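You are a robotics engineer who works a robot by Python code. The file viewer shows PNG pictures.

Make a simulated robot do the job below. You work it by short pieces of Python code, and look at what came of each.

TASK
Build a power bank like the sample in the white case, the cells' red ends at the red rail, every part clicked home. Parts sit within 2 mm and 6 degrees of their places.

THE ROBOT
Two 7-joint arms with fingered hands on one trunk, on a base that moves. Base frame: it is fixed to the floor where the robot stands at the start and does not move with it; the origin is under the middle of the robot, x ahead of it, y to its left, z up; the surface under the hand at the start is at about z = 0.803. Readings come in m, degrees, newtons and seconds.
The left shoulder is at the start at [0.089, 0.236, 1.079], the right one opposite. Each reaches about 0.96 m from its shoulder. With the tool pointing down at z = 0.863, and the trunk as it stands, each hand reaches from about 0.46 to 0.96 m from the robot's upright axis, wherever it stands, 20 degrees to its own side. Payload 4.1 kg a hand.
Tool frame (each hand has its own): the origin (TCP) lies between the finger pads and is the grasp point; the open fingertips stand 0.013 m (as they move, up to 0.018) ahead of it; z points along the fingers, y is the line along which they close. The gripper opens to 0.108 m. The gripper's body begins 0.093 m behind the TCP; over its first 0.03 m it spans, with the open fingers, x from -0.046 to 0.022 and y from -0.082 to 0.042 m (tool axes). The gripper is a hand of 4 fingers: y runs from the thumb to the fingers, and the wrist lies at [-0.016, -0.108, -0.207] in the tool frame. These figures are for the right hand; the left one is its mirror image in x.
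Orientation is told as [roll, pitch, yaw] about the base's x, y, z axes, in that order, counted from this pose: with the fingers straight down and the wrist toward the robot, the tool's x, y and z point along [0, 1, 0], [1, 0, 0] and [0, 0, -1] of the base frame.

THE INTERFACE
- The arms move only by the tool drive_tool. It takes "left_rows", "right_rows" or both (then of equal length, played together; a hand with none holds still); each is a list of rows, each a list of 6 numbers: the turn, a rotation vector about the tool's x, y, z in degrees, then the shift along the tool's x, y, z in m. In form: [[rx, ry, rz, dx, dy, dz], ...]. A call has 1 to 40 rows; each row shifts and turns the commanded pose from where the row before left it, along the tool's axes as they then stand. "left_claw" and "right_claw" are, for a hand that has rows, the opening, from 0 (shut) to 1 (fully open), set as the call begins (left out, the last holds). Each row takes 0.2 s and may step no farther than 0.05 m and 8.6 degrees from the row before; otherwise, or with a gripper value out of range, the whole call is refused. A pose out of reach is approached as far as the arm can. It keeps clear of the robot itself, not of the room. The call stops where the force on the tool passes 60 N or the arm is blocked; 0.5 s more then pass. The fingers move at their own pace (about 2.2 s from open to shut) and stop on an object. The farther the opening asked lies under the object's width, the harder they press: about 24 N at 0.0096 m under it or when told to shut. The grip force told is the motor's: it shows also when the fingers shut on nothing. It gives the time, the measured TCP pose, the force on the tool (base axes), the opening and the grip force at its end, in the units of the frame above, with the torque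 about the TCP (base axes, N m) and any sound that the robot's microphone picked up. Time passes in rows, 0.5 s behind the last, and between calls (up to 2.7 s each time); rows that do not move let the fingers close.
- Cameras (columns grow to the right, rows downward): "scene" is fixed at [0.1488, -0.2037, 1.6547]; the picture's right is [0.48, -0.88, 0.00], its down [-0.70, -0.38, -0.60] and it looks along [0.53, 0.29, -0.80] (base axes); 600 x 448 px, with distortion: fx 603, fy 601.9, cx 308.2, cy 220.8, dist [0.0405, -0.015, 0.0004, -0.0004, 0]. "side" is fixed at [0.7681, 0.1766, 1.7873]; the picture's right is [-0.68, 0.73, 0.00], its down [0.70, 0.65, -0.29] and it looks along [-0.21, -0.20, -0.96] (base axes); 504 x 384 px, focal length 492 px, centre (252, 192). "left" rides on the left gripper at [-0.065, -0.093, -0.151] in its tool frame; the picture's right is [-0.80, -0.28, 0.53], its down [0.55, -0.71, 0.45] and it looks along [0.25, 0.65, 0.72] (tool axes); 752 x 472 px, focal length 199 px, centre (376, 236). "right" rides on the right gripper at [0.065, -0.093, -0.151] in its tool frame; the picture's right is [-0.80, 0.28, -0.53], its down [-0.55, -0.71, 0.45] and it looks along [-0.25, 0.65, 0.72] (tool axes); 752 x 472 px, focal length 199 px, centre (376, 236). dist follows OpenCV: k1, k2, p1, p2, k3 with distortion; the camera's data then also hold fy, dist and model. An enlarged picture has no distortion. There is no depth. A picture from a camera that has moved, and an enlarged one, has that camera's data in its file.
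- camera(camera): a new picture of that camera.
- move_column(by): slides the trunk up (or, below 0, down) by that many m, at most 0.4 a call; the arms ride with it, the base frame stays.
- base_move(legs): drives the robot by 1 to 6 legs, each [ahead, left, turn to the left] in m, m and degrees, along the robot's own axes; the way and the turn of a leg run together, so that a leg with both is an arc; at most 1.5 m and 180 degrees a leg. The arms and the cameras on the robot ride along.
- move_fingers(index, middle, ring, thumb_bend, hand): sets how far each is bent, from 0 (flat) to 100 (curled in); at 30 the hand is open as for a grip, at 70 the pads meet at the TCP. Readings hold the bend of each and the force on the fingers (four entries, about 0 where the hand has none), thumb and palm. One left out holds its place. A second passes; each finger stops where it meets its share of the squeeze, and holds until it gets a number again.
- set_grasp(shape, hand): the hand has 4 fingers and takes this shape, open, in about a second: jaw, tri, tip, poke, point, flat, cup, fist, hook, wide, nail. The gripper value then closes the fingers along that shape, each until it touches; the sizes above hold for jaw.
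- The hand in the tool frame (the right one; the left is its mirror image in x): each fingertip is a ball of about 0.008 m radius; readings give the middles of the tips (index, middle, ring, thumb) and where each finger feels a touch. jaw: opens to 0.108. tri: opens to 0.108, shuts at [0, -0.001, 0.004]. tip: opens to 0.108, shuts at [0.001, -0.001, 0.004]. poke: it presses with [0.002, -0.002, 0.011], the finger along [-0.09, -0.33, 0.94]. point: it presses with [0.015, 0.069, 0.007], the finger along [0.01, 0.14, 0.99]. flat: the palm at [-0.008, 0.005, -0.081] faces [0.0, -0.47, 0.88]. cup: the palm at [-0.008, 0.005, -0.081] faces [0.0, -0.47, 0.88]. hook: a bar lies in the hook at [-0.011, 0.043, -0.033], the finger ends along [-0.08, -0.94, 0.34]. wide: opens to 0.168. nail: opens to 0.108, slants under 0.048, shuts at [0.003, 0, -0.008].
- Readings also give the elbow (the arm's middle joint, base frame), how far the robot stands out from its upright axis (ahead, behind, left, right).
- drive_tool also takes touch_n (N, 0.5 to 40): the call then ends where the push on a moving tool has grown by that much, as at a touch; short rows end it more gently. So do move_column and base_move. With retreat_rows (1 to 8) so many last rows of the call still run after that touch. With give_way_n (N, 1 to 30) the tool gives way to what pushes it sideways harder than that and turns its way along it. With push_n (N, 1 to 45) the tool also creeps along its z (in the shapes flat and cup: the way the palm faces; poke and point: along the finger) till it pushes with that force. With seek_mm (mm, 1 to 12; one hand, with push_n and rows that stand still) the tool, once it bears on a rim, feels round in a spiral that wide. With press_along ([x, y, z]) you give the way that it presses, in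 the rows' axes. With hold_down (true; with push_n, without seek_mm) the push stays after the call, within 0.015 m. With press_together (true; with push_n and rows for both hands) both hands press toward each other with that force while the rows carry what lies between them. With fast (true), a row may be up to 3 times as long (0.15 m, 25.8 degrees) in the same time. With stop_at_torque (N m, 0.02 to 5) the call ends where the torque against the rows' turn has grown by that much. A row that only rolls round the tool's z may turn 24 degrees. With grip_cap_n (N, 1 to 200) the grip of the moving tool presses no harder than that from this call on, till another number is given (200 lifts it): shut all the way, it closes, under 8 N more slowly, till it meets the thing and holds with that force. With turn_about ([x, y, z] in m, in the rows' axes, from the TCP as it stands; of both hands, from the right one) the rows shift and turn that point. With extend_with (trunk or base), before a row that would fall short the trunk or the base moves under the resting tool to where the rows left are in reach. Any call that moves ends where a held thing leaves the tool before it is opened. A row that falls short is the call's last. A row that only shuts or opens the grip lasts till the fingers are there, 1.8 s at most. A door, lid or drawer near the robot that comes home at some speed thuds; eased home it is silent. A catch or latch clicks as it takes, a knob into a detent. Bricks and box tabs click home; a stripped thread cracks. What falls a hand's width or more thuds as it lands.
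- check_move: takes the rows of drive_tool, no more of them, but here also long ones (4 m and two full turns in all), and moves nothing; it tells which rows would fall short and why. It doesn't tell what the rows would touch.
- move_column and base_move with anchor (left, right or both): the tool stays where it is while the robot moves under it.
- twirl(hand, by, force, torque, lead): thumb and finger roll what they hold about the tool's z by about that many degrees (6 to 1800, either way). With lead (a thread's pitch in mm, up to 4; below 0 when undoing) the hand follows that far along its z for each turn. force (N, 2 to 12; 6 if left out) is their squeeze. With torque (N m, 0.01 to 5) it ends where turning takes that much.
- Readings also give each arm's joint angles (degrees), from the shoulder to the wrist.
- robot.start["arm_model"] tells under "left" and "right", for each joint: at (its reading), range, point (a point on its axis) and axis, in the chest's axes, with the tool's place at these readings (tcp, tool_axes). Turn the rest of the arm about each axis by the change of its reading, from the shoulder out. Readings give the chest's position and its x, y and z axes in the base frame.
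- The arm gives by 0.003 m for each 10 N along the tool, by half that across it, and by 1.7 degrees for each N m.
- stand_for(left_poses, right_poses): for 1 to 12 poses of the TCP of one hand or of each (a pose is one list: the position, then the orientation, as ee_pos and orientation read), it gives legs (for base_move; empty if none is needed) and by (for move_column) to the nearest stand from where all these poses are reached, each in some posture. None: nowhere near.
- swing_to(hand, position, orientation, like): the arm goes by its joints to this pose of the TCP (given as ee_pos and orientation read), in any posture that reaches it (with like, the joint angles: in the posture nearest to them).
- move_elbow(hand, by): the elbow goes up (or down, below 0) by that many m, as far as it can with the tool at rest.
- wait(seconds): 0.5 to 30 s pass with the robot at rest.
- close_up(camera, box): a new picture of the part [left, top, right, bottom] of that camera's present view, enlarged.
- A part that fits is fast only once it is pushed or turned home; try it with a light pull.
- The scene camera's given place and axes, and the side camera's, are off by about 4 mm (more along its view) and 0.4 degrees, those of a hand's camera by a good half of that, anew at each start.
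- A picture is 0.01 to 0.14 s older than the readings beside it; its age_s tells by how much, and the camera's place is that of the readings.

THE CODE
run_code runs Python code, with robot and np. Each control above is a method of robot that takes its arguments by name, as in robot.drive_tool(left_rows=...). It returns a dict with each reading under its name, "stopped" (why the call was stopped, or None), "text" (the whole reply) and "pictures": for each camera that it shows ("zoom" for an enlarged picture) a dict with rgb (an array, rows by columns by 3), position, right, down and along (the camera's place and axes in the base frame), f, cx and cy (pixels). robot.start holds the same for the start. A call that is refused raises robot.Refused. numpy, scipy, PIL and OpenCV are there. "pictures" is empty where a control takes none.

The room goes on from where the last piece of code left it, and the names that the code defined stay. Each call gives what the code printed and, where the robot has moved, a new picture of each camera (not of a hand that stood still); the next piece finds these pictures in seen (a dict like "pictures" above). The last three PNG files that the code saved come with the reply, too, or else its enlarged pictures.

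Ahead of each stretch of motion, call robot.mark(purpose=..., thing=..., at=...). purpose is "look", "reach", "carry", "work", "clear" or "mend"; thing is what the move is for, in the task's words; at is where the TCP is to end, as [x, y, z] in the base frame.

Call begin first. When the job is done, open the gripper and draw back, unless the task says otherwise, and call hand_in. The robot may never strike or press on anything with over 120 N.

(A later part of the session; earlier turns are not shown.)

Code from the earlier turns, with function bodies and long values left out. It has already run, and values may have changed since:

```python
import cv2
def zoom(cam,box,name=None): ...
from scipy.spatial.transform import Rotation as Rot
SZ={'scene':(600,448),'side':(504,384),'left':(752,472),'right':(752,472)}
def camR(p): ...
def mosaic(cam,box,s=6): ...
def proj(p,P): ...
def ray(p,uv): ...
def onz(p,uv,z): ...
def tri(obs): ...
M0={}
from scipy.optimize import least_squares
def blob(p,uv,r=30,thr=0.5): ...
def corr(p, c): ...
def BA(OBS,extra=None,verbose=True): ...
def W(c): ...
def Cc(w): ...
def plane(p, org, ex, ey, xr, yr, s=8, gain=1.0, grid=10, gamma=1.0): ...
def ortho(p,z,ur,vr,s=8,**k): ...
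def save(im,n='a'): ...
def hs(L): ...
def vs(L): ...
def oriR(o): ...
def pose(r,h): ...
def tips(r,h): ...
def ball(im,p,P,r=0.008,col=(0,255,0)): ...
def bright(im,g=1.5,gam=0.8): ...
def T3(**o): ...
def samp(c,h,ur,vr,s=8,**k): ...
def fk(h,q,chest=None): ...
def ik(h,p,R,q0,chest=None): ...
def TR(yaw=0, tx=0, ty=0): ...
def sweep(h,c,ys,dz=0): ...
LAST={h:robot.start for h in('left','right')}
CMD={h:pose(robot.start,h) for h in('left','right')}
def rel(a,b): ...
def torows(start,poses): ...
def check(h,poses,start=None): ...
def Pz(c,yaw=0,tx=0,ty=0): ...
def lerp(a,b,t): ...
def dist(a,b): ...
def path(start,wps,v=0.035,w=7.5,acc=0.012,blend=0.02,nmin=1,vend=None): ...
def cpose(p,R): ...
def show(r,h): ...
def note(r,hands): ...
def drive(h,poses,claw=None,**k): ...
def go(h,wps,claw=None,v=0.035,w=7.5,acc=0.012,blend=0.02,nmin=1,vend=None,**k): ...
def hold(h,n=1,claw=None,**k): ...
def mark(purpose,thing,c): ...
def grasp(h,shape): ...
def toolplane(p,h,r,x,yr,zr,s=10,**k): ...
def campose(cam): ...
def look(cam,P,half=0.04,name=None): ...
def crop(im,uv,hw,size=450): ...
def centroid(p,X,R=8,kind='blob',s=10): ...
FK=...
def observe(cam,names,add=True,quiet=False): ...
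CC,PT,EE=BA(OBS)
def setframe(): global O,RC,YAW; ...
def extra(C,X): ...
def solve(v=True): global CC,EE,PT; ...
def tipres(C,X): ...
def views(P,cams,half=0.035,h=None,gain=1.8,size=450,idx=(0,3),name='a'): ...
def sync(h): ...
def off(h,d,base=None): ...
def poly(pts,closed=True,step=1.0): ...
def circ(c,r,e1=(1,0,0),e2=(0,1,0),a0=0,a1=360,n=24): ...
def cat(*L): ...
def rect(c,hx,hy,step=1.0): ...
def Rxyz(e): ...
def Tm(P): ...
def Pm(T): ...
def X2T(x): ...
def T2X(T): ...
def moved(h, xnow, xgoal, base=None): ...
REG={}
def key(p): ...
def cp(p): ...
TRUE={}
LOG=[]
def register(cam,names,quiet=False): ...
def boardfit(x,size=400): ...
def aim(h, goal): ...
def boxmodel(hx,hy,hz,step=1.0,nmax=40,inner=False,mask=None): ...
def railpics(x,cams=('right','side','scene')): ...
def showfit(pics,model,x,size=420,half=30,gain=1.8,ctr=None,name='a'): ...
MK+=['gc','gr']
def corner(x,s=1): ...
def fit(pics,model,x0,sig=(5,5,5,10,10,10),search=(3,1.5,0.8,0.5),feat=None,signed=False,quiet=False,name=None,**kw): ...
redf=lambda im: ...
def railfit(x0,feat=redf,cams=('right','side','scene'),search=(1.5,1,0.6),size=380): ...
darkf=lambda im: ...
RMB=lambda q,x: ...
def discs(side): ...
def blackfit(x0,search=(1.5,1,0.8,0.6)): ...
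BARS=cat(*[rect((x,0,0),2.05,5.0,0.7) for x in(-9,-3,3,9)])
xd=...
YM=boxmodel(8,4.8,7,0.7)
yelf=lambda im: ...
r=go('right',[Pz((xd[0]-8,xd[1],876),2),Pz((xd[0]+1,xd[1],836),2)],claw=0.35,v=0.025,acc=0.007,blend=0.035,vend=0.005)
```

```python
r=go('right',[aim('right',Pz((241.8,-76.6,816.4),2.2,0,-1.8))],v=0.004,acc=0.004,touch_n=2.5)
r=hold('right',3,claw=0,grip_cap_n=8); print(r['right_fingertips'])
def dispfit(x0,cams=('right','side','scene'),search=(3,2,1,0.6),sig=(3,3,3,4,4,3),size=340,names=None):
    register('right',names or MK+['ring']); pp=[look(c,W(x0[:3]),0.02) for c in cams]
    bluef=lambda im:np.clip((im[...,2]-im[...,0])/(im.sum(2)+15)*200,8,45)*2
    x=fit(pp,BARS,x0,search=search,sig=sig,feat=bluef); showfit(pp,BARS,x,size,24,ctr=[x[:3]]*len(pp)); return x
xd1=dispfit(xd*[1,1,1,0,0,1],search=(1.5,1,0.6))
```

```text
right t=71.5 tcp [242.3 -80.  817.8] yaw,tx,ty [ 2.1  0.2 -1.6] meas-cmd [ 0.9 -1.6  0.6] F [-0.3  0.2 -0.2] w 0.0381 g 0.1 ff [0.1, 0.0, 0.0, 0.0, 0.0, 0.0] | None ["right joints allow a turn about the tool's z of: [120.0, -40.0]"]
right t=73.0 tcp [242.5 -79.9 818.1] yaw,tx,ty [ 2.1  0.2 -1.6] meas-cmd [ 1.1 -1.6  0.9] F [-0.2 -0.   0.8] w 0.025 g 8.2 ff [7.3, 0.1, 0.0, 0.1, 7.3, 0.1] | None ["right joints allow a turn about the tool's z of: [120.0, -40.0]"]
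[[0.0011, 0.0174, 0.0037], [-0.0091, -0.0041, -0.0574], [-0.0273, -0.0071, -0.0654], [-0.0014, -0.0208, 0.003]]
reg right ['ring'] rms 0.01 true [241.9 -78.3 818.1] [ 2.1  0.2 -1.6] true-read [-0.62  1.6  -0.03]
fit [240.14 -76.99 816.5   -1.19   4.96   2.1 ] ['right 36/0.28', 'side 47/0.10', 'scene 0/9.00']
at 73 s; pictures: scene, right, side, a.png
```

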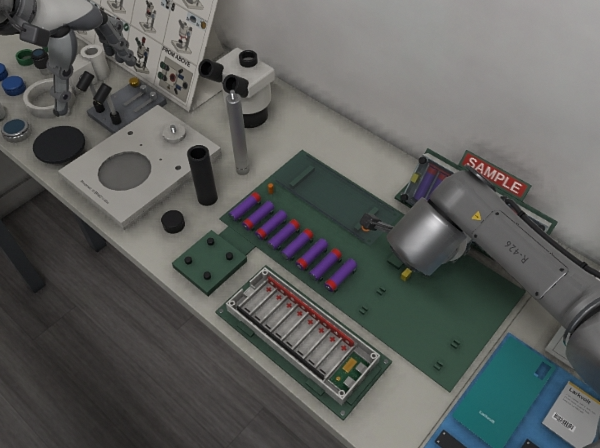

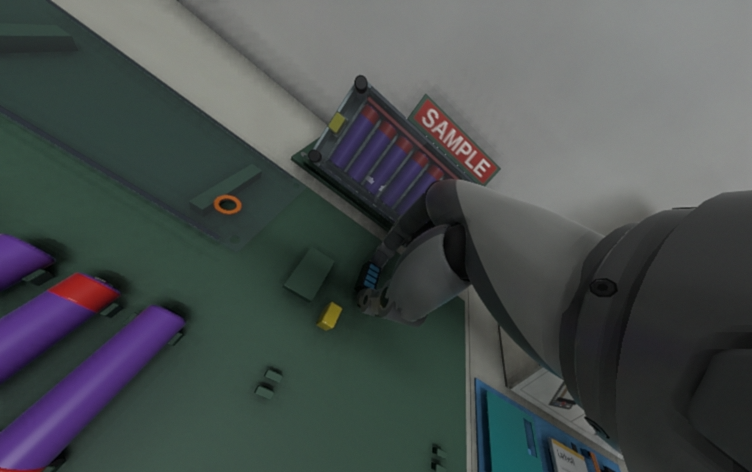

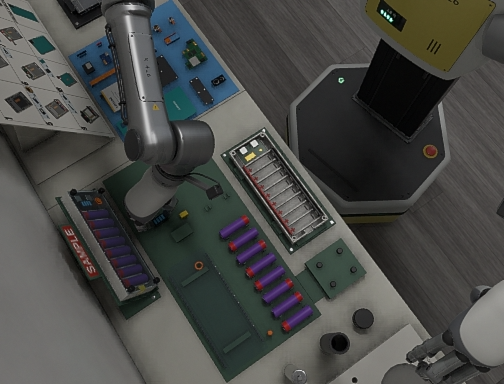

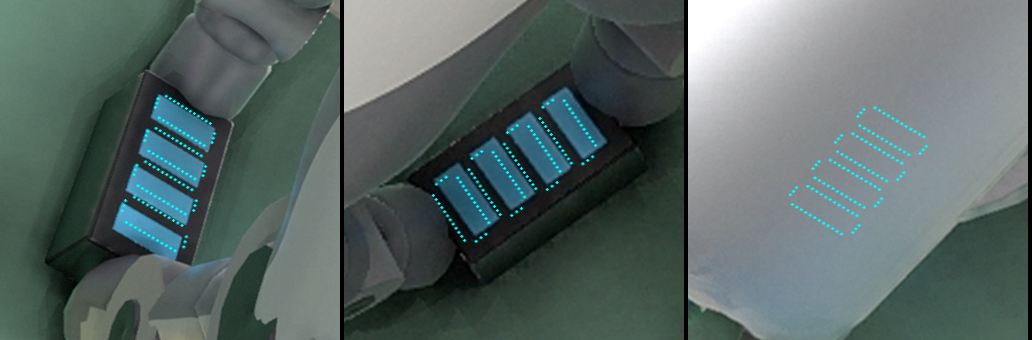

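```python
sync('right')
goal=Pz((12.2,-89.6,838),0,0,-1.6)
mark('carry','display',(12.2,-89.6,829))
r=go('right',[off('right',(0,0,46)),off('right',(0,0,28),goal),goal],v=0.028,acc=0.006,blend=[0.025,0.02],vend=0.004)
bluef=lambda im:np.clip((im[...,2]-im[...,0])/(im.sum(2)+15)*200,8,45)*2
def score(pp,x,feat):
    s=0
    for p in pp:
        q=cp(p); f=feat(p['rgb'].astype(np.float32)).astype(np.float32)
        P=np.array([(a+d,b,0) for a in(-9,-3,3,9) for d in(-1,0,1) for b in np.linspace(-4,4,9)]); N=np.array([(a,b,0) for a in(-12,-6,0,6,12) for b in np.linspace(-4,4,9)]+[(a,b,0) for a in np.linspace(-10,10,11) for b in(-6.2,6.2)])
        g=lambda P:cv2.remap(f,*[c.astype(np.float32)[None] for c in proj(q,W(P@Rxyz(x[3:]).T+x[:3])).T],cv2.INTER_LINEAR).mean()
        s+=g(P)-g(N)
    return s
def dispfit(x0,cams=('right','side','scene'),size=340,rng=4):
    register('right',MK+['ring']); pp=[look(c,W(x0[:3]),0.02) for c in cams]
    F=[dict(p,rgb=p['rgb']) for p in pp]; fs=[bluef(p['rgb'].astype(np.float32)).astype(np.float32) for p in pp]
    P=np.array([(a+d,b,0) for a in(-9,-3,3,9) for d in(-1,0,1) for b in np.linspace(-4,4,5)]); N=np.array([(a,b,0) for a in(-12,-6,0,6,12) for b in np.linspace(-4,4,5)]+[(a,b,0) for a in np.linspace(-10,10,7) for b in(-6.2,6.2)])
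    g=np.arange(-rng,rng+.1,0.7); G=np.array(np.meshgrid(g,g,g)).reshape(3,-1).T; S=0
    for p,f in zip(pp,fs):
        for pts,sg in((P,1),(N,-1)):
            uv=proj(cp(p),W((pts@Rxyz(x0[3:]).T+x0[:3])[None]+G[:,None])).astype(np.float32)
            S=S+sg*cv2.remap(f,uv[...,0],uv[...,1],cv2.INTER_LINEAR).mean(1)
    x=np.array(x0,float); x[:3]+=G[np.argmax(S)]
    x=fit(pp,BARS,x,search=(0.9,0.7,0.5),sig=(2,2,2,5,4,3),feat=bluef); showfit(pp,BARS,x,size,24,ctr=[x[:3]]*len(pp)); return x
xd1=dispfit(np.array([9,-88.2,836,0,0,0]))
```

```text
right t=76.7 tcp [ 11.2 -89.2 834.4] yaw,tx,ty [-0.1 -0.3 -2.1] meas-cmd [-1.   0.4 -3.6] F [-0.5 -0.   0.2] w 0.0236 g 8.3 ff [7.5, 0.0, 0.0, 0.1, 7.5, 0.0] | None ["right joints allow a turn about the tool's z of: [270.0, -70.0]"]
reg right ['p0', 'p1', 'p2', 'p3', 'p4', 'p5', 'p6', 'p7', 'n0', 'n1', 'n2', 'n3', 'n4', 'n5', 'n6', 'n7', 'dNL', 'dNR', 'gc', 'ring'] rms 0.60 true [ 10.  -89.2 833.8] [-0.1 -0.1 -2.3] true-read [-1.13  0.05 -0.68]
fit [  9.77 -85.64 834.2   -7.97  -0.87  -0.13] ['right 87/0.16', 'side 59/0.32', 'scene 0/9.00']
at 77 s; pictures: scene, right, side, a.png
```

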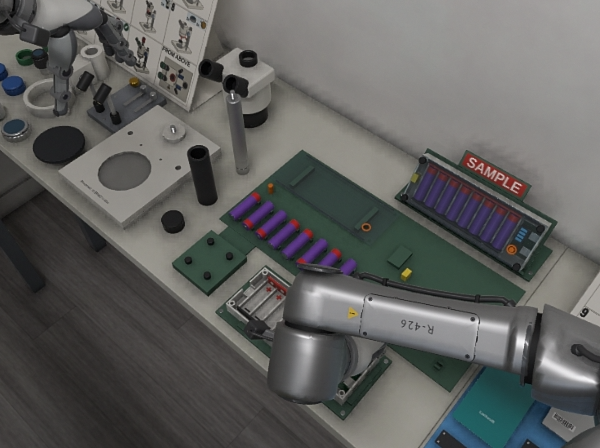

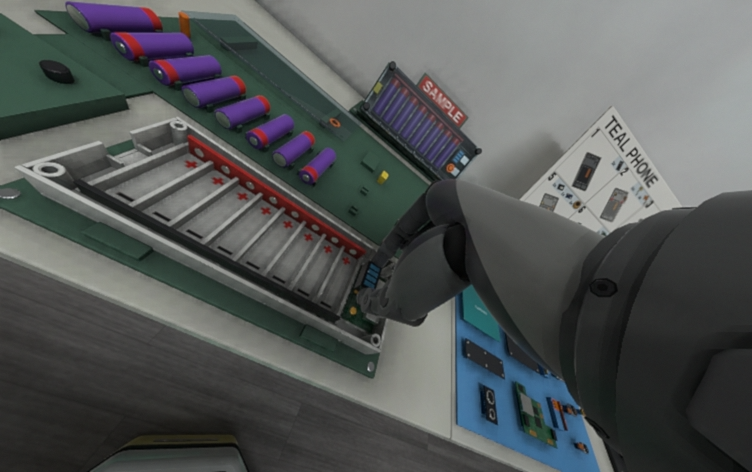

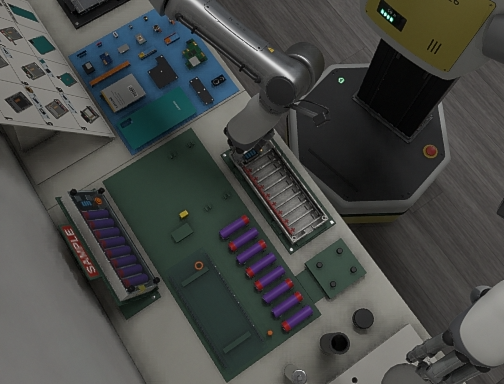

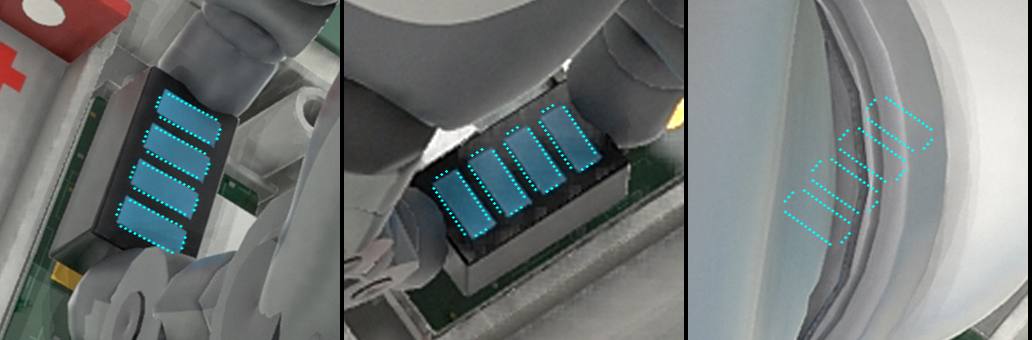

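```python
def register(cam,names,quiet=False):
    ob=[];b=campose(cam); Wd,Hd=SZ[cam]; pics=[]
    for n in names:
        uv=proj(b,PT[n])
        if not(6<uv[0]<Wd-6 and 6<uv[1]<Hd-6) or (PT[n]-b['position'])@b['along']<0: continue
        R,kind,a0,a1=FK.get(n) or FK[n[0]]
        p=None
        for q in pics:
            u=proj(q,PT[n]); m=(R+3)*q['f']/1000/((PT[n]-q['position'])@q['along'])
            if m<u[0]<q['rgb'].shape[1]-m and m<u[1]<q['rgb'].shape[0]-m: p=q
        if p is None: p=look(cam,PT[n],max(0.025,R*0.002)); pics.append(p)
        X=PT[n]
        for it in range(2):
            c,a=centroid(p,X,R,kind)
            if c is None and it==0:
                for d in ((1.5,0),(-1.5,0),(0,2),(0,-2)):
                    c,a=centroid(p,W(Cc(X)+[d[0],d[1],0]),R,kind)
                    if c is not None and a0<a<a1: break
            if c is None: break
            X=W(c)
        if c is None or not a0<a<a1: continue
        ob.append((p,n,proj(cp(p),X)))
    P,R=pose(LAST[cam],cam)
    if not ob: print('no marks'); TRUE[cam]=(P,R); return
    def res(e): return np.concatenate([(proj(corr(p,CC[cam]+e),PT[n])-uv)/p['f']*np.linalg.norm(PT[n]-p['position'])/0.00012 for p,n,uv in ob]+[e/np.array([.003]*3+[.001]*3)])
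    while True:
        s=least_squares(res,np.zeros(6),x_scale=1e-3,loss='soft_l1'); er=np.linalg.norm(s.fun[:-6].reshape(-1,2),axis=1)
        if er.max()<2.2 or len(ob)<=4: break
        ob.pop(int(er.argmax()))
    e=s.x; p=ob[0][0]; REG[key(p)]=e
    q=corr(p,CC[cam]+e); q0=corr(p,CC[cam])
    D=Tm((q['position'],camR(q).T))@np.linalg.inv(Tm((q0['position'],camR(q0).T)))
    TRUE[cam]=Pm(D@Tm((P,R))); LOG.append((cam,P,R,TRUE[cam],len(ob)))
    if not quiet: print('reg',cam,' '.join(o[1] for o in ob),'rms %.2f'%(np.sqrt((s.fun[:-6]**2).mean())*0.12),'true',*cpose(*TRUE[cam]),'true-read',np.round((TRUE[cam][0]-P)@RC*1000,2))
    return TRUE[cam]
DISP=cat(BARS,poly([(14,7.7,0),(14,7.7,-12.5),(-14,7.7,-12.5),(-14,7.7,0)],True,1.0),poly([(14,-7.7,0),(-14,-7.7,0)],False))
register('right',MK+['ring']); pp=[look(c,W(xd1[:3]),0.02) for c in ('right','side')]
xd1=fit(pp,DISP,xd1*[1,1,1,0.5,1,1],search=(1,0.8,0.6,0.5),sig=(2,2,2,6,4,3)); showfit(pp,DISP,xd1,450,22,ctr=[xd1[:3]]*2)
print('bottom',np.round(xd1[:3]+Rxyz(xd1[3:])@[0,0,-12.5],2))
```

```text
reg right p0 p1 p2 p3 p4 p5 p6 p7 n1 n2 n3 n4 n5 n6 n7 gc rms 0.06 true [  9.9 -89.1 834. ] [-0.2 -0.3 -2.2] true-read [-1.24  0.14 -0.4 ]
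fit [  9.56 -85.18 834.76  -0.79  -0.89  -0.1 ] ['right 184/0.05', 'side 159/0.09']
bottom [  9.76 -85.35 822.26]
at 77 s; pictures: a.png
```

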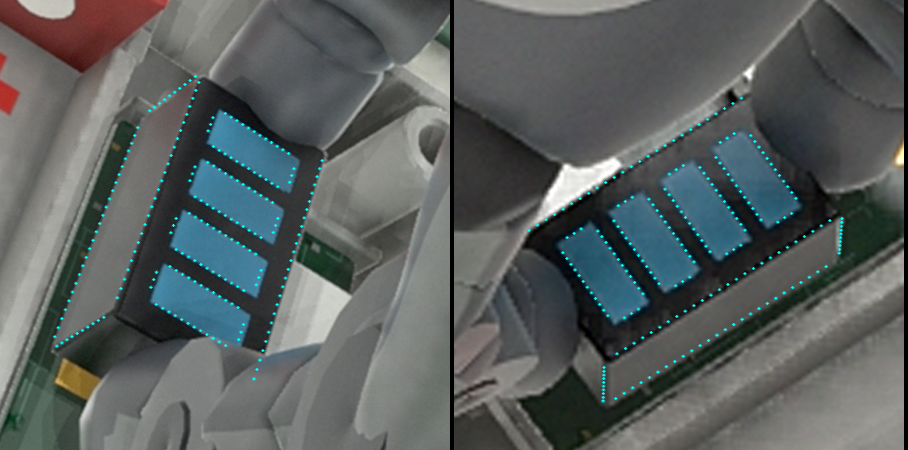

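```python
r=go('right',[off('right',(-0.7,-3.0,-3.5)),off('right',(-0.7,-3.0,-10))],v=0.0015,acc=0.003,blend=0.001,touch_n=4)
register('right',MK); pp=[look(c,W((9,-88,826)),0.02) for c in ('right','side')]
xd1=fit(pp,BARS,xd1+[-0.7,-3,0,0,0,0]+np.r_[0,0,Cc(TRUE['right'][0])[2]-834,0,0,0],search=(1,0.8,0.6,0.5),sig=(2,2,2,2,2,3),feat=bluef); showfit(pp,DISP,xd1,380,26,ctr=[xd1[:3]]*2)
```

```text
right t=79.1 tcp [ 12.6 -91.5 827.1] yaw,tx,ty [-0.1 -0.3 -2.1] meas-cmd [ 1.1  1.1 -0.9] F [-0.4  1.   0.2] w 0.0237 g 8.2 ff [7.5, 0.1, 0.0, 0.1, 7.8, 0.0] | stopped in row 8 (right hand): the force on the tool changed by as much as was asked; the commanded pose now lies on the row's line, as far along as the tool got ["right joints allow a turn about the tool's z of: [270.0, -70.0]", "stopped in row 8 (right hand): the force on the tool changed by as much as was asked; the commanded pose now lies on the row's line, as far along as the tool got"]
reg right p1 p2 p3 p4 p5 p6 p7 n2 n3 n4 n5 n6 n7 dNR gc rms 0.04 true [ 11.2 -89.9 827.4] [-0.1 -0.2 -2.1] true-read [-1.38  1.58  0.23]
fit [  9.56 -89.05 826.69  -7.14  -0.59   0.36] ['right 87/0.12', 'side 60/0.26']
at 79 s; pictures: scene, right, side, a.png
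```

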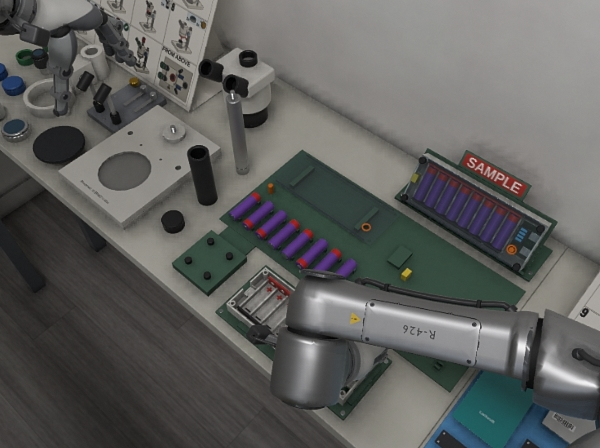

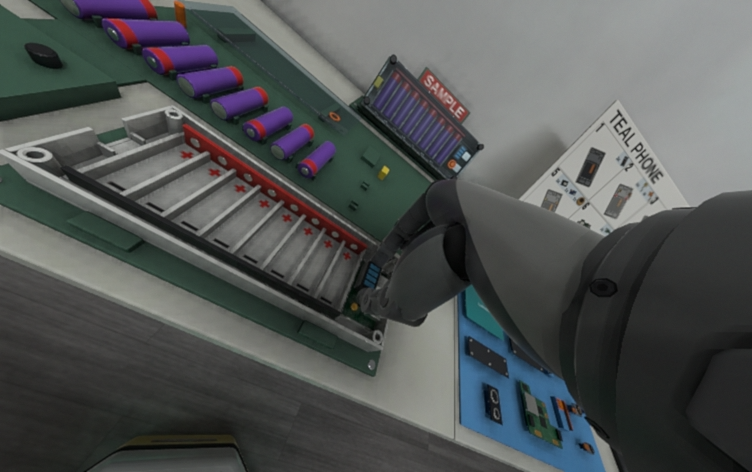

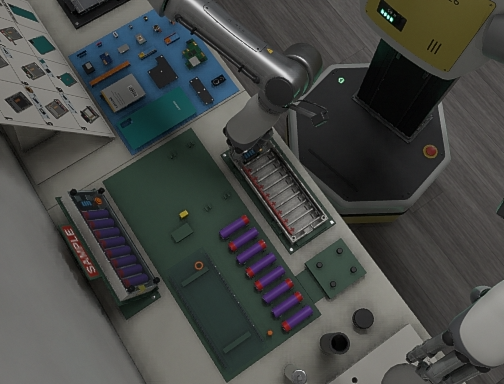

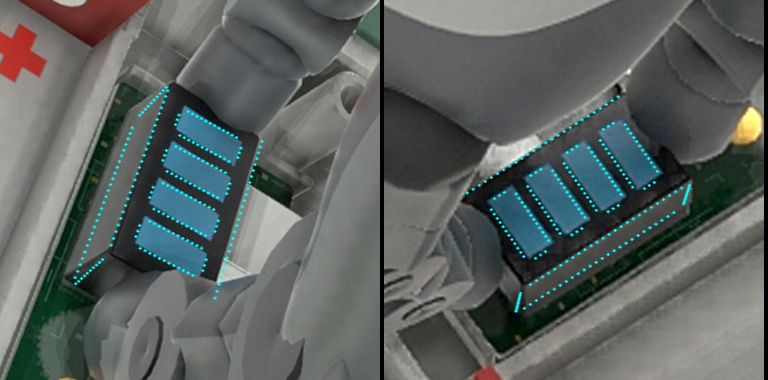

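```python
xd1=fit(pp,DISP,xd1*[1,1,1,0,1,1]+[0,0.6,0.5,0,0,0],search=(1,0.8,0.6,0.5),sig=(2,2,2,6,4,3))
print('bottom',np.round(xd1[:3]+Rxyz(xd1[3:])@[0,0,-12.5],2))
mark('work','display',(12,-91,825))
d=np.clip(np.array([9.0,-88.2])-xd1[:2],-1.5,1.5)*0.7
r=go('right',[off('right',(d[0],d[1],-6))],v=0.001,acc=0.003,touch_n=9)
register('right',MK); pp=[look(c,W((9,-88,826)),0.02) for c in ('right','side')]
xd1=fit(pp,DISP,np.array([9,-88.2,825.8,0,0,0]),search=(1,0.8,0.6,0.5),sig=(2,2,2,6,4,3)); showfit(pp,DISP,xd1,380,26,ctr=[xd1[:3]]*2)
```

```text
fit [  9.33 -88.85 827.19   0.66  -1.27   0.48] ['right 176/0.07', 'side 177/0.06']
bottom [  9.6  -88.7  814.69]
right t=80.6 tcp [ 12.5 -91.5 826.7] yaw,tx,ty [-0.  -0.3 -2.2] meas-cmd [ 0.1 -0.5  5.6] F [-0.5  0.6  3. ] w 0.0247 g 8.3 ff [9.3, 0.1, 0.1, 0.0, 8.1, 0.0] | stopped in row 5 (right hand): the force on the tool changed by as much as was asked; the commanded pose now lies on the row's line, as far along as the tool got ["right joints allow a turn about the tool's z of: [270.0, -70.0]", "stopped in row 5 (right hand): the force on the tool changed by as much as was asked; the commanded pose now lies on the row's line, as far along as the tool got"]
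reg right p1 p2 p3 p4 p5 p6 p7 n2 n3 n4 n5 n6 n7 dNR gc rms 0.04 true [ 11.9 -90.9 826.2] [-0.1 -0.3 -2.3] true-read [-0.63  0.64 -0.53]
fit [  9.03 -88.93 827.1    0.71  -1.29   0.67] ['right 172/0.09', 'side 176/0.06']
at 81 s; pictures: scene, side, a.png
```

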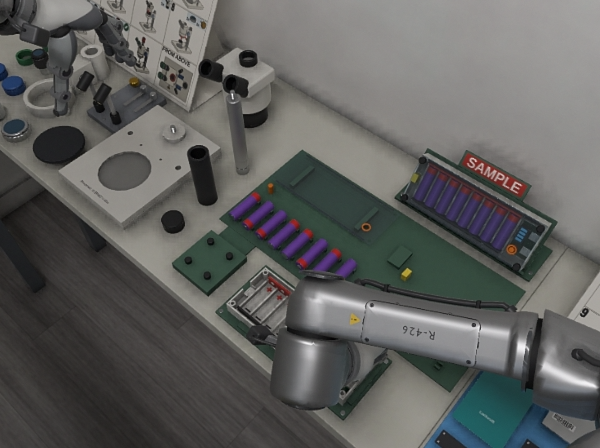

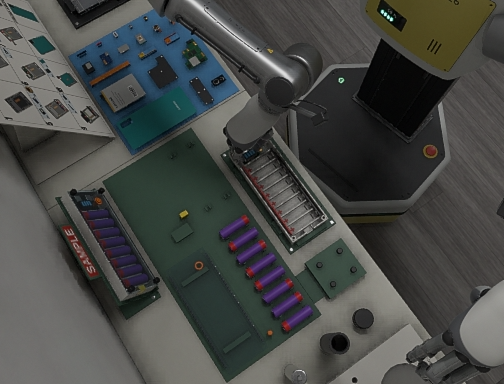

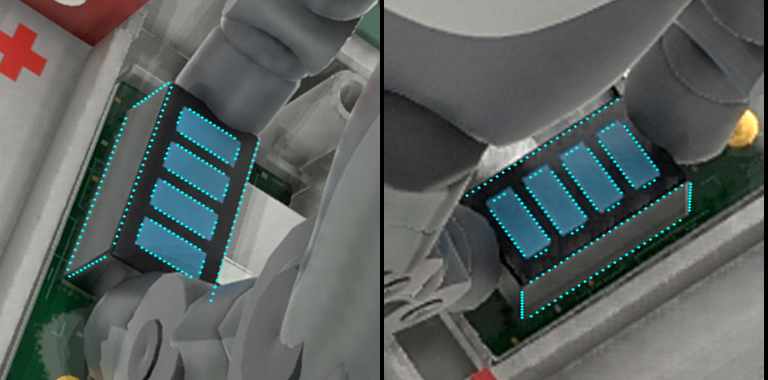

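```python
mark('clear','display',(10,-89,843))
r=drive('right',[off('right',(-0.3,0,0.5)),off('right',(-0.8,0,0.8))],claw=0.305)
r=go('right',[Pz((10.2,-89.5,843),0,0,-1)],v=0.008,acc=0.005)
mark('work','display',(10.2,-88.5,837))
r=drive('right',[Pz((10.2,-88.8,843),0,0,-1)]*2,claw=0.03); print(r['right_fingertips'])
r=go('right',[Pz((10.2,-88.5,832),0,0,-1)],v=0.0015,acc=0.003,touch_n=9)
register('right',MK); pp=[look(c,W((9,-88,826)),0.02) for c in ('right','side')]
xd1=fit(pp,DISP,np.array([9,-88.2,825.8,0,0,0]),search=(1,0.8,0.6,0.5),sig=(2,2,2,6,4,3)); showfit(pp,DISP,xd1,380,26,ctr=[xd1[:3]]*2)
```

```text
right t=82.2 tcp [ 10.3 -92.1 827.7] yaw,tx,ty [-0.3 -0.1 -2. ] meas-cmd [-1.4 -0.6  0.2] F [0.2 2.2 0. ] w 0.0337 g 0.0 ff [1.2, 0.0, 0.0, 0.0, 3.2, 0.0] | None ["right joints allow a turn about the tool's z of: [270.0, -70.0]"]
right t=83.4 tcp [  9.9 -92.3 843.1] yaw,tx,ty [-0.   0.3 -0.8] meas-cmd [-0.3 -2.8  0.1] F [-0.4 -0.3  0.5] w 0.0333 g 0.1 ff [0.0, 0.0, 0.0, 0.1, 0.1, 0.0] | None ["right joints allow a turn about the tool's z of: [270.0, -70.0]"]
right t=85.7 tcp [  9.9 -90.9 843.9] yaw,tx,ty [-0.   0.3 -0.8] meas-cmd [-0.3 -2.1  0.9] F [-0.1  0.1 -0.6] w 0.0044 g 0.0 ff [0.1, 0.1, 0.0, 0.0, 0.1, 0.1] | None ["right joints allow a turn about the tool's z of: [270.0, -70.0]"]
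[[0.0017, 0.0073, 0.0036], [-0.0088, -0.0047, -0.0534], [-0.0274, -0.008, -0.0617], [0.0011, -0.0095, 0.0024]]
right t=87.7 tcp [  9.4 -89.2 838.1] yaw,tx,ty [-0.1  0.5 -1. ] meas-cmd [-0.8 -0.7  6.1] F [-0.2 -0.5  0. ] w 0.0034 g 0.3 ff [0.0, 0.0, 0.0, 0.0, 0.0, 0.1] | stopped in row 8 (right hand): the force on the tool changed by as much as was asked; the commanded pose now lies on the row's line, as far along as the tool got ["right joints allow a turn about the tool's z of: [270.0, -70.0]", 'heard: snap', "stopped in row 8 (right hand): the force on the tool changed by as much as was asked; the commanded pose now lies on the row's line, as far along as the tool got"]
reg right p0 p1 p2 p3 p4 p5 p6 p7 n1 n2 n3 n4 n5 n6 n7 dNL dNR gc rms 0.07 true [  9.3 -87.9 839.4] [-0.2  0.4 -1.3] true-read [-0.15  1.33  1.22]
fit [  8.91 -87.79 826.12   0.53  -1.17  -0.74] ['right 117/0.11', 'side 79/0.43']
at 88 s; pictures: scene, right, side, a.png
```

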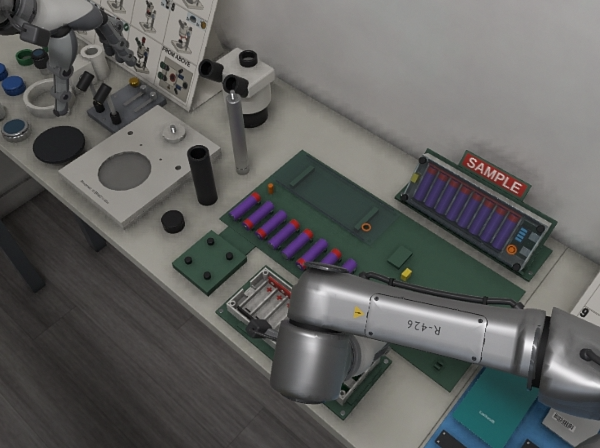

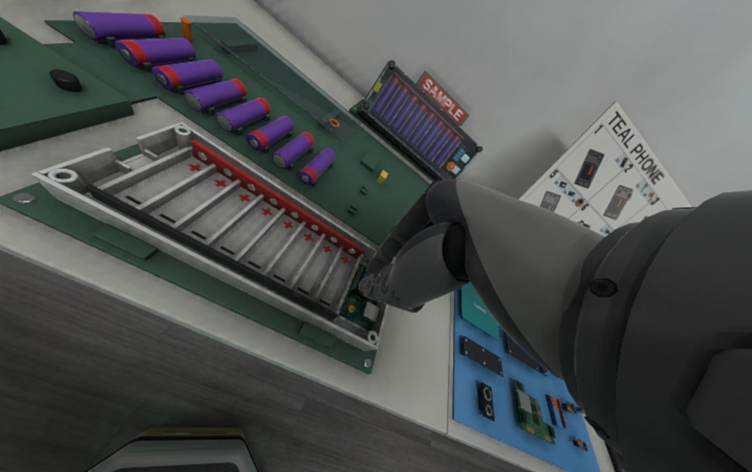

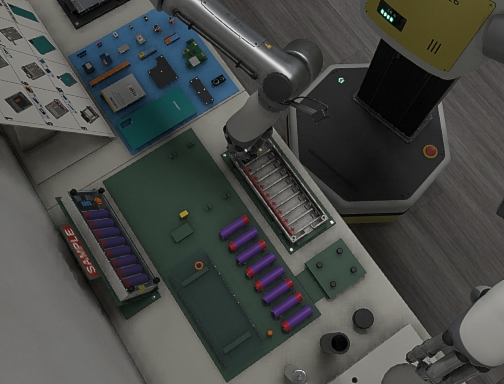

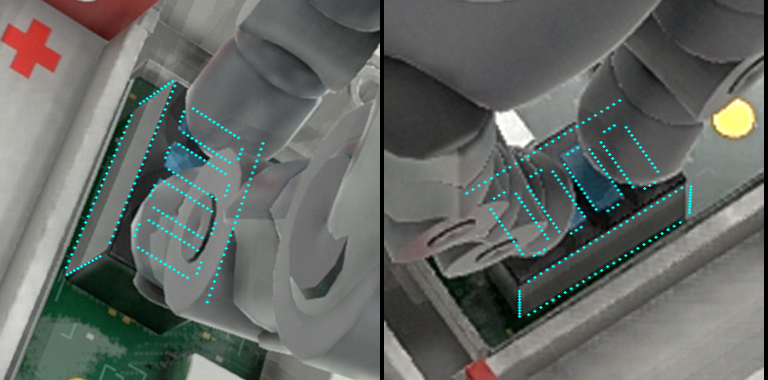

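```python
CV=[238.5,206.7,175.7,145.7,114.8,82.7,52.7,20.7]; SV=[91.1-22.1*i for i in range(8)]
def chk(h,poses): print(h,check(h,poses).split('\n')[0][:330])
def cellseq(cv,y0,sv,y1,mid=None):
    return [Pz((120,cv,875),y0),Pz((120,cv,820),y0),Pz((120,cv,875),y0)]+([Pz(mid or (60,(cv+sv)/2,880),(y0+y1)/2)] if abs(y0-y1)>100 else [])+[Pz((0,sv,870),y1),Pz((0,sv,840),y1),Pz((0,sv,870),y1)]
yel=[Pz((191,-59,880),-90),Pz((191,-59,818),-90),Pz((191,-59,880),-90),Pz((0,111,870),-90),Pz((0,111,830),-90),Pz((0,111,870),-90)]
chk('left',yel)
chk('left',yel+cellseq(CV[1],-180,SV[0],0))
chk('left',yel+cellseq(CV[1],-180,SV[0],0,(120,170,880)))
chk('left',yel+cellseq(CV[7],0,SV[7],-180)+cellseq(CV[2],-180,SV[6],0))
chk('left',yel+cellseq(CV[7],0,SV[7],-180)+[Pz((60,50,880),-90)]+cellseq(CV[5],0,SV[6],-180))
chk('left',cellseq(CV[7],0,SV[7],-180)+[Pz((60,50,880),-90)]+cellseq(CV[5],0,SV[6],-180))
up=[off('right',(0,0,40))]
chk('right',up+cellseq(CV[7],0,SV[7],-180)+[Pz((60,50,880),-90)]+cellseq(CV[5],0,SV[6],-180))
chk('right',up+yel)
chk('right',up+cellseq(CV[1],0,SV[0],-180)+[Pz((60,50,880),-90)]+cellseq(CV[2],0,SV[1],-180))
```

```text
left every row is in reach
left left hand would fall short: row 11, 12, 13 (row 11: joint 3, 5 at its end (1 is at the shoulder); short by 0.031 m and 34.0 degrees; another posture of the arm reaches the last pose; with extend_with the robot looks for a place from which the rows are in reach)
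left left hand would fall short: row 11, 12, 13 (row 11: joint 3, 5 at its end (1 is at the shoulder); short by 0.051 m and 33.0 degrees; another posture of the arm reaches the last pose; with extend_with the robot looks for a place from which the rows are in reach)
left left hand would fall short: row 18, 19, 20 (row 18: the arm would meet the robot's body; short by 0.039 m and 28.0 degrees; the last pose is in reach with the trunk moved by 0.15 m; with extend_with the robot looks for a place from which the rows are in reach)
left every row is in reach
left every row is in reach
right every row is in reach
right every row is in reach
right every row is in reach
at 88 s; pictures: scene, side
```

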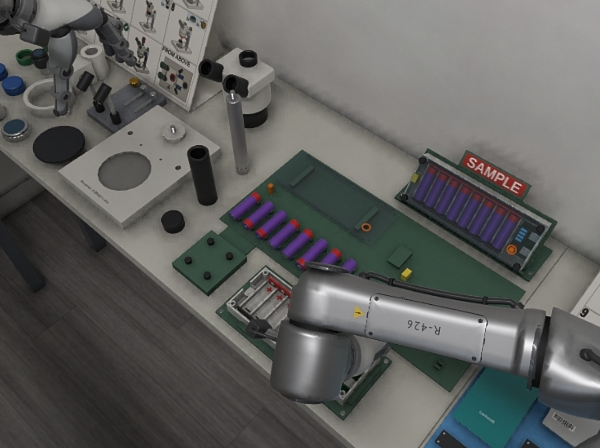

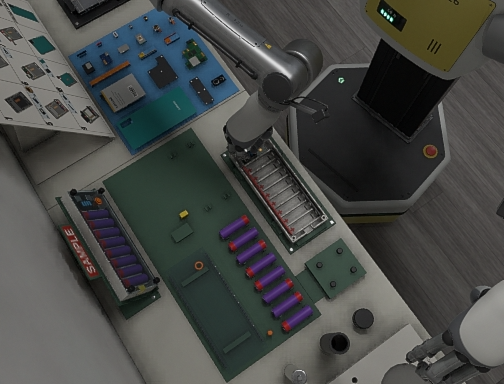

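```python
def cellmodel(q,x,XB=21.1,r=9.15,ends=False):
    c=(Cc(q['position'])-x[:3])@Rxyz(x[3:]); d=np.hypot(c[1],c[2]); a=np.degrees(np.arctan2(c[2],c[1])); b=np.degrees(np.arccos(r/d))
    L=[poly([(-29,r*np.cos(t),r*np.sin(t)),(19,r*np.cos(t),r*np.sin(t))],False,1.5) for t in np.radians([a-b,a+b])]
    L.append(circ((XB,0,0),r,(0,1,0),(0,0,1),a-68,a+72,28))
    if ends: L+=[circ((s,0,0),r-0.3,(0,1,0),(0,0,1),a-50,a+54,14) for s in(-32.3,31.6)]
    return cat(*L)
purpf=lambda im:np.clip((im[...,2]-im[...,1])/(im.sum(2)+15)*200,3,40)*2
REV=[0,1,1,0,0,1,0,1]; XC=[]
for i in range(8):
    XC.append(fit([M0[c] for c in ('side','scene','right','left')],cellmodel,(120,CV[i],812.8,0,0,180*REV[i]),sig=(3,3,3,0.01,1,2),search=(1.2,0.8,0.5),feat=purpf,signed=True))
showfit([M0['side'],M0['scene']],lambda q,x:cellmodel(q,x,ends=True),XC[1],420,40,ctr=[XC[1][:3]]*2)
chk('right',up+cellseq(CV[1],0,SV[1],-180)+cellseq(CV[7],-180,SV[7],0))
chk('right',up+cellseq(CV[1],0,SV[1],-180)+cellseq(CV[5],-180,SV[5],0))
chk('right',up+cellseq(CV[0],0,SV[0],0)+[Pz((178,231,880),0),Pz((178,231,820),0),Pz((178,231,880),0),Pz((240,135,880),0),Pz((240,135,815),0),Pz((240,135,880),0),Pz((-25,225,860)),Pz((-25,225,820))])
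```

```text
fit [120.05 238.12 812.16   0.     0.56   0.19] ['side 72/0.11', 'scene 66/0.11', 'right 73/0.05', 'left 57/0.22']
fit [119.94 206.32 812.22  -0.     0.12 179.82] ['side 87/0.06', 'scene 84/0.06', 'right 66/0.13', 'left 64/0.20']
fit [119.93 175.37 812.33   0.     0.25 179.96] ['side 86/0.03', 'scene 85/0.07', 'right 72/0.16', 'left 58/0.21']
fit [120.06 145.46 812.5    0.     0.34   0.35] ['side 61/0.10', 'scene 88/0.14', 'right 83/0.10', 'left 60/0.14']
fit [120.05 114.5  812.5    0.     0.48  -0.  ] ['side 62/0.07', 'scene 80/0.15', 'right 81/0.13', 'left 59/0.13']
fit [119.92  82.37 812.46   0.     0.25 179.92] ['side 88/0.06', 'scene 85/0.07', 'right 88/0.04', 'left 53/0.14']
fit [120.07  52.43 812.49   0.     0.23   0.02] ['side 83/0.05', 'scene 88/0.09', 'right 88/0.06', 'left 56/0.10']
fit [119.92  20.49 812.4   -0.     0.13 180.08] ['side 82/0.05', 'scene 88/0.07', 'right 88/0.07', 'left 59/0.10']
right every row is in reach
right every row is in reach
right every row is in reach
at 88 s; pictures: scene, side, a.png
```

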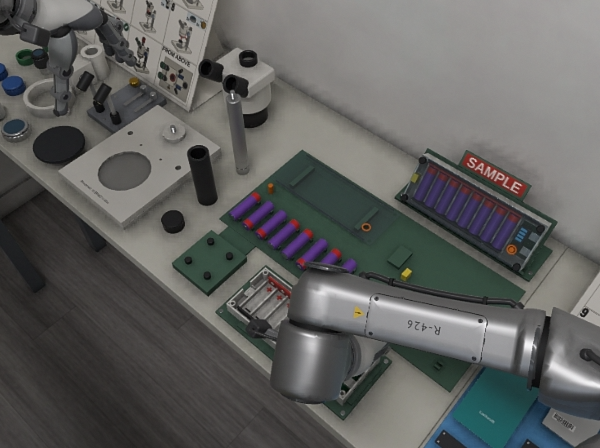

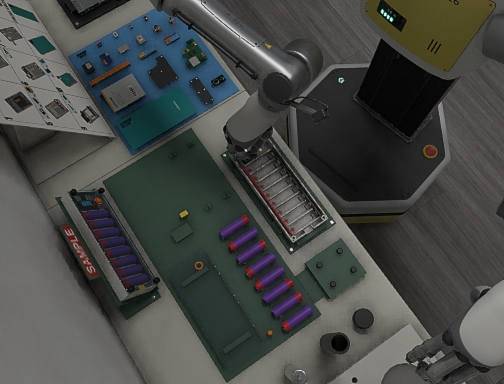

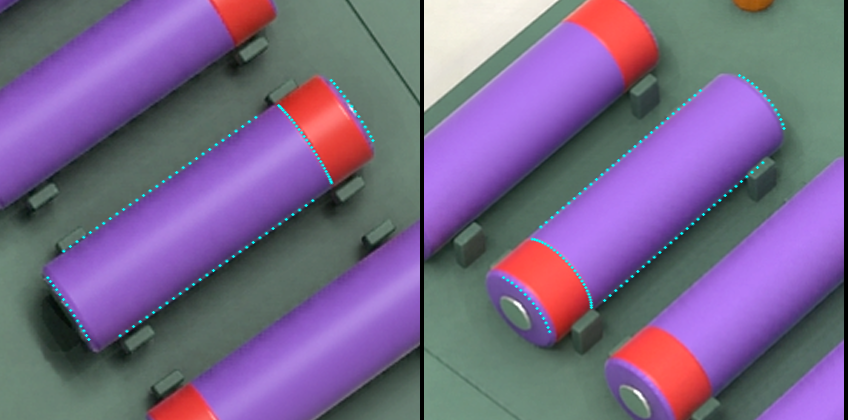

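```python
def cellpose(u,v,z,yaw):
    # tool pose that puts the middle between the tips at (u,v,z)
    R=TR(yaw)@Rot.from_euler('x',1.3*PSG,degrees=True).as_matrix()
    return (W((u,v,z))-R@np.array([-0.0022,-0.0008,0.0031]),R)
PSG=1
R_=cellpose(0,0,0,0)[1]; print('thumb minus index z',((R_@np.array([-.004,-.04,.0023]))-(R_@np.array([0,.04,.004])))[2]*1000)
if abs(((R_@np.array([-.004,-.04,.0023]))-(R_@np.array([0,.04,.004])))[2])>0.001: PSG=-1
BIAS=np.array([1.0,-0.3,0])   # reading minus true
def reach_cell(i,yaw,via=()):
    g=cellpose(120+BIAS[0],XC[i][1]+BIAS[1],817.2,yaw)
    mark('reach','cell',Cc(g[0])); sync('right')
    r=go('right',[off('right',(0,0,30))]+list(via)+[off('right',(0,0,52),g),g],claw=0.71,v=0.033,w=8.2,acc=0.009,blend=[0.02]+[0.2]*len(via)+[0.03],vend=0.003)
    return r
r=reach_cell(6,0); print(r['right_fingertips'])
register('right',MK+['ring'])
def tipsC(h='right'):
    p,R=TRUE[h]; return np.round(Cc(p+np.array(LAST[h][h+'_fingertips'])[[0,3]]@R.T),1)
print(tipsC())
V=views(W(XC[6][:3]),['right','side'],0.058,'right',size=400)
```

```text
thumb minus index z 3.514549121671096
right t=91.1 tcp [120.7  54.2 818.6] yaw,tx,ty [ 0.2 -0.4 -1.1] meas-cmd [-1.  -0.1 -1.7] F [ 0.1 -0.2  0.3] w 0.0777 g 0.0 ff [0.1, 0.0, 0.1, 0.0, 0.0, 0.0] | None ["right joints allow a turn about the tool's z of: [310.0, -60.0]"]
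[[0.0001, 0.0453, 0.004], [-0.0087, -0.0043, -0.0495], [-0.0271, -0.0078, -0.0596], [-0.0048, -0.0464, 0.0025]]
reg right p0 p1 p2 p3 rms 0.02 true [119.   54.6 819.3] [ 0.1 -0.4 -1. ] true-read [-1.65  0.44  0.67]
[[164.4  54.8 816.1]
 [ 72.7  49.8 816. ]]
at 91 s; pictures: scene, right, side, a.png
```

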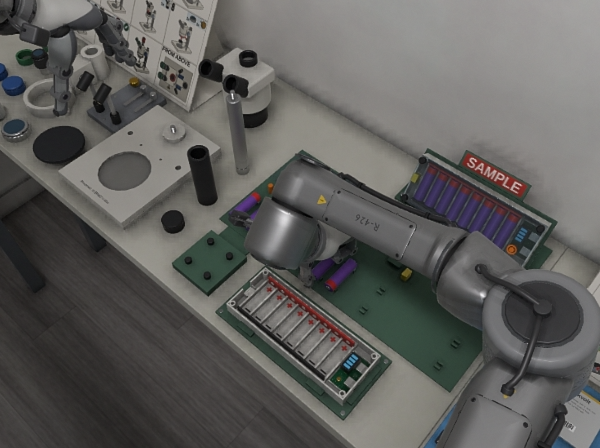

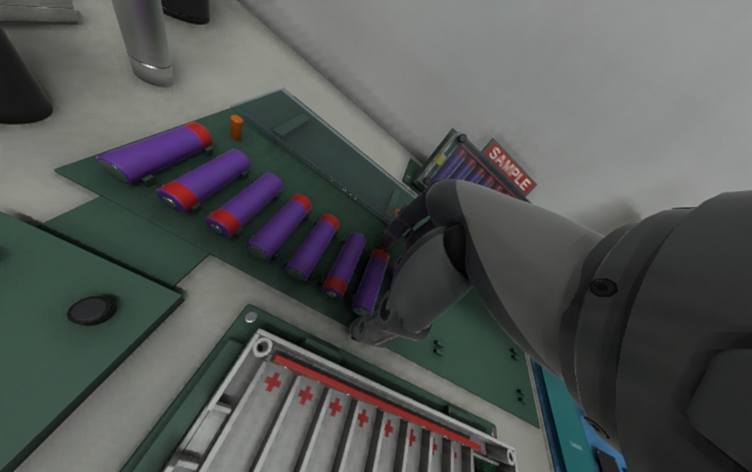

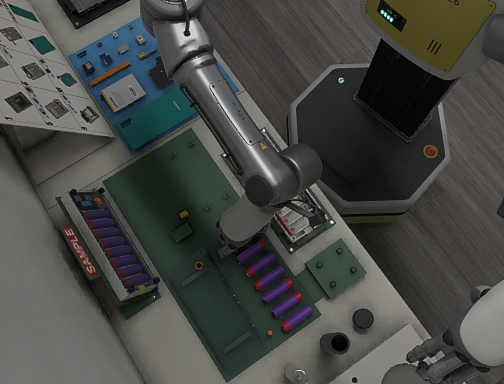

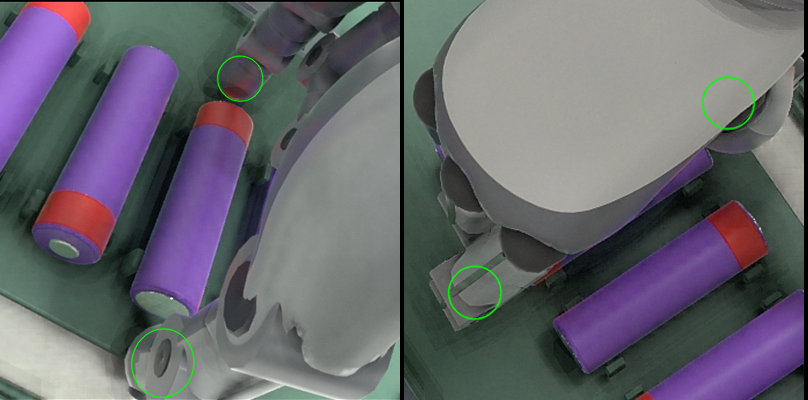

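```python
def cellpose(u,v,z,yaw):
    R=TR(yaw+3.0)@Rot.from_euler('x',-1.1,degrees=True).as_matrix()
    return (W((u,v,z))-R@np.array([-0.002,-0.0008,0.0032]),R)
g=aim('right',cellpose(120,XC[6][1],817.2,0))
r=drive('right',[lerp(CMD['right'],g,0.6),g,g],claw=0,grip_cap_n=9); print(r['right_fingertips'])
def carry_cell(s,yaw,via=(),z=850):
    g=cellpose(0+BIAS[0],SV[s]+BIAS[1],z,yaw)
    mark('carry','cell',Cc(g[0])-[0,0,z-838]); sync('right')
    return go('right',[off('right',(0,0,50))]+list(via)+[off('right',(0,0,22),g),g],v=0.03,w=8.2,acc=0.007,blend=[0.025]+[0.2]*len(via)+[0.02],vend=0.003)
def cellfit(x0,cams=('right','side','scene'),search=(3,2,1.2,0.8,0.5),size=340,reg=True,sig=(3,3,2,0.01,2,3)):
    if reg: register('right',MK+['ring'])
    pp=[look(c,W(x0[:3]),0.038) for c in cams]; cellfit.pp=pp
    x=fit(pp,cellmodel,x0,sig=sig,search=search,feat=purpf,signed=True)
    showfit(pp,lambda q,x:cellmodel(q,x,ends=True),x,size,44,ctr=[x[:3]]*len(pp)); return x
r=carry_cell(7,0); print(r['right_fingertips'])
xc=cellfit(np.array([0,SV[7],845,0,0,0.]))
```

```text
right t=92.2 tcp [123.1  55.3 820.9] yaw,tx,ty [ 3.1  0.3 -1. ] meas-cmd [-0.2  1.  -0.5] F [-0.  -1.1  0.1] w 0.0635 g 8.8 ff [2.9, 0.0, 0.1, 0.1, 3.0, 0.0] | None ["right joints allow a turn about the tool's z of: [310.0, -60.0]"]
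[[0.0007, 0.0372, 0.0052], [-0.0087, -0.0028, -0.052], [-0.0272, -0.0073, -0.0606], [-0.0035, -0.0405, 0.0025]]
right t=95.7 tcp [  2.3 -62.9 852. ] yaw,tx,ty [ 3.1  0.3 -1. ] meas-cmd [ 0.7 -1.1 -1.2] F [ 0.1  0.5 -0.3] w 0.0612 g 9.3 ff [8.0, 0.1, 0.0, 0.0, 7.7, 0.0] | None ["right joints allow a turn about the tool's z of: [270.0, -70.0]"]
[[-0.0003, 0.0363, 0.0041], [-0.01, -0.0026, -0.0626], [-0.0265, -0.0043, -0.0709], [-0.0038, -0.0394, 0.0038]]
reg right p0 p1 p2 p3 p4 p5 p6 n0 n1 n2 n3 n4 n5 n6 dNR rms 0.04 true [  1.2 -62.2 853.4] [ 3.   0.2 -1.1] true-read [-1.14  0.69  1.37]
fit [  1.56 -65.42 839.94  -0.    -7.86   4.  ] ['right 83/0.14', 'side 24/0.23', 'scene 0/9.00']
at 96 s; pictures: scene, right, side, a.png
```

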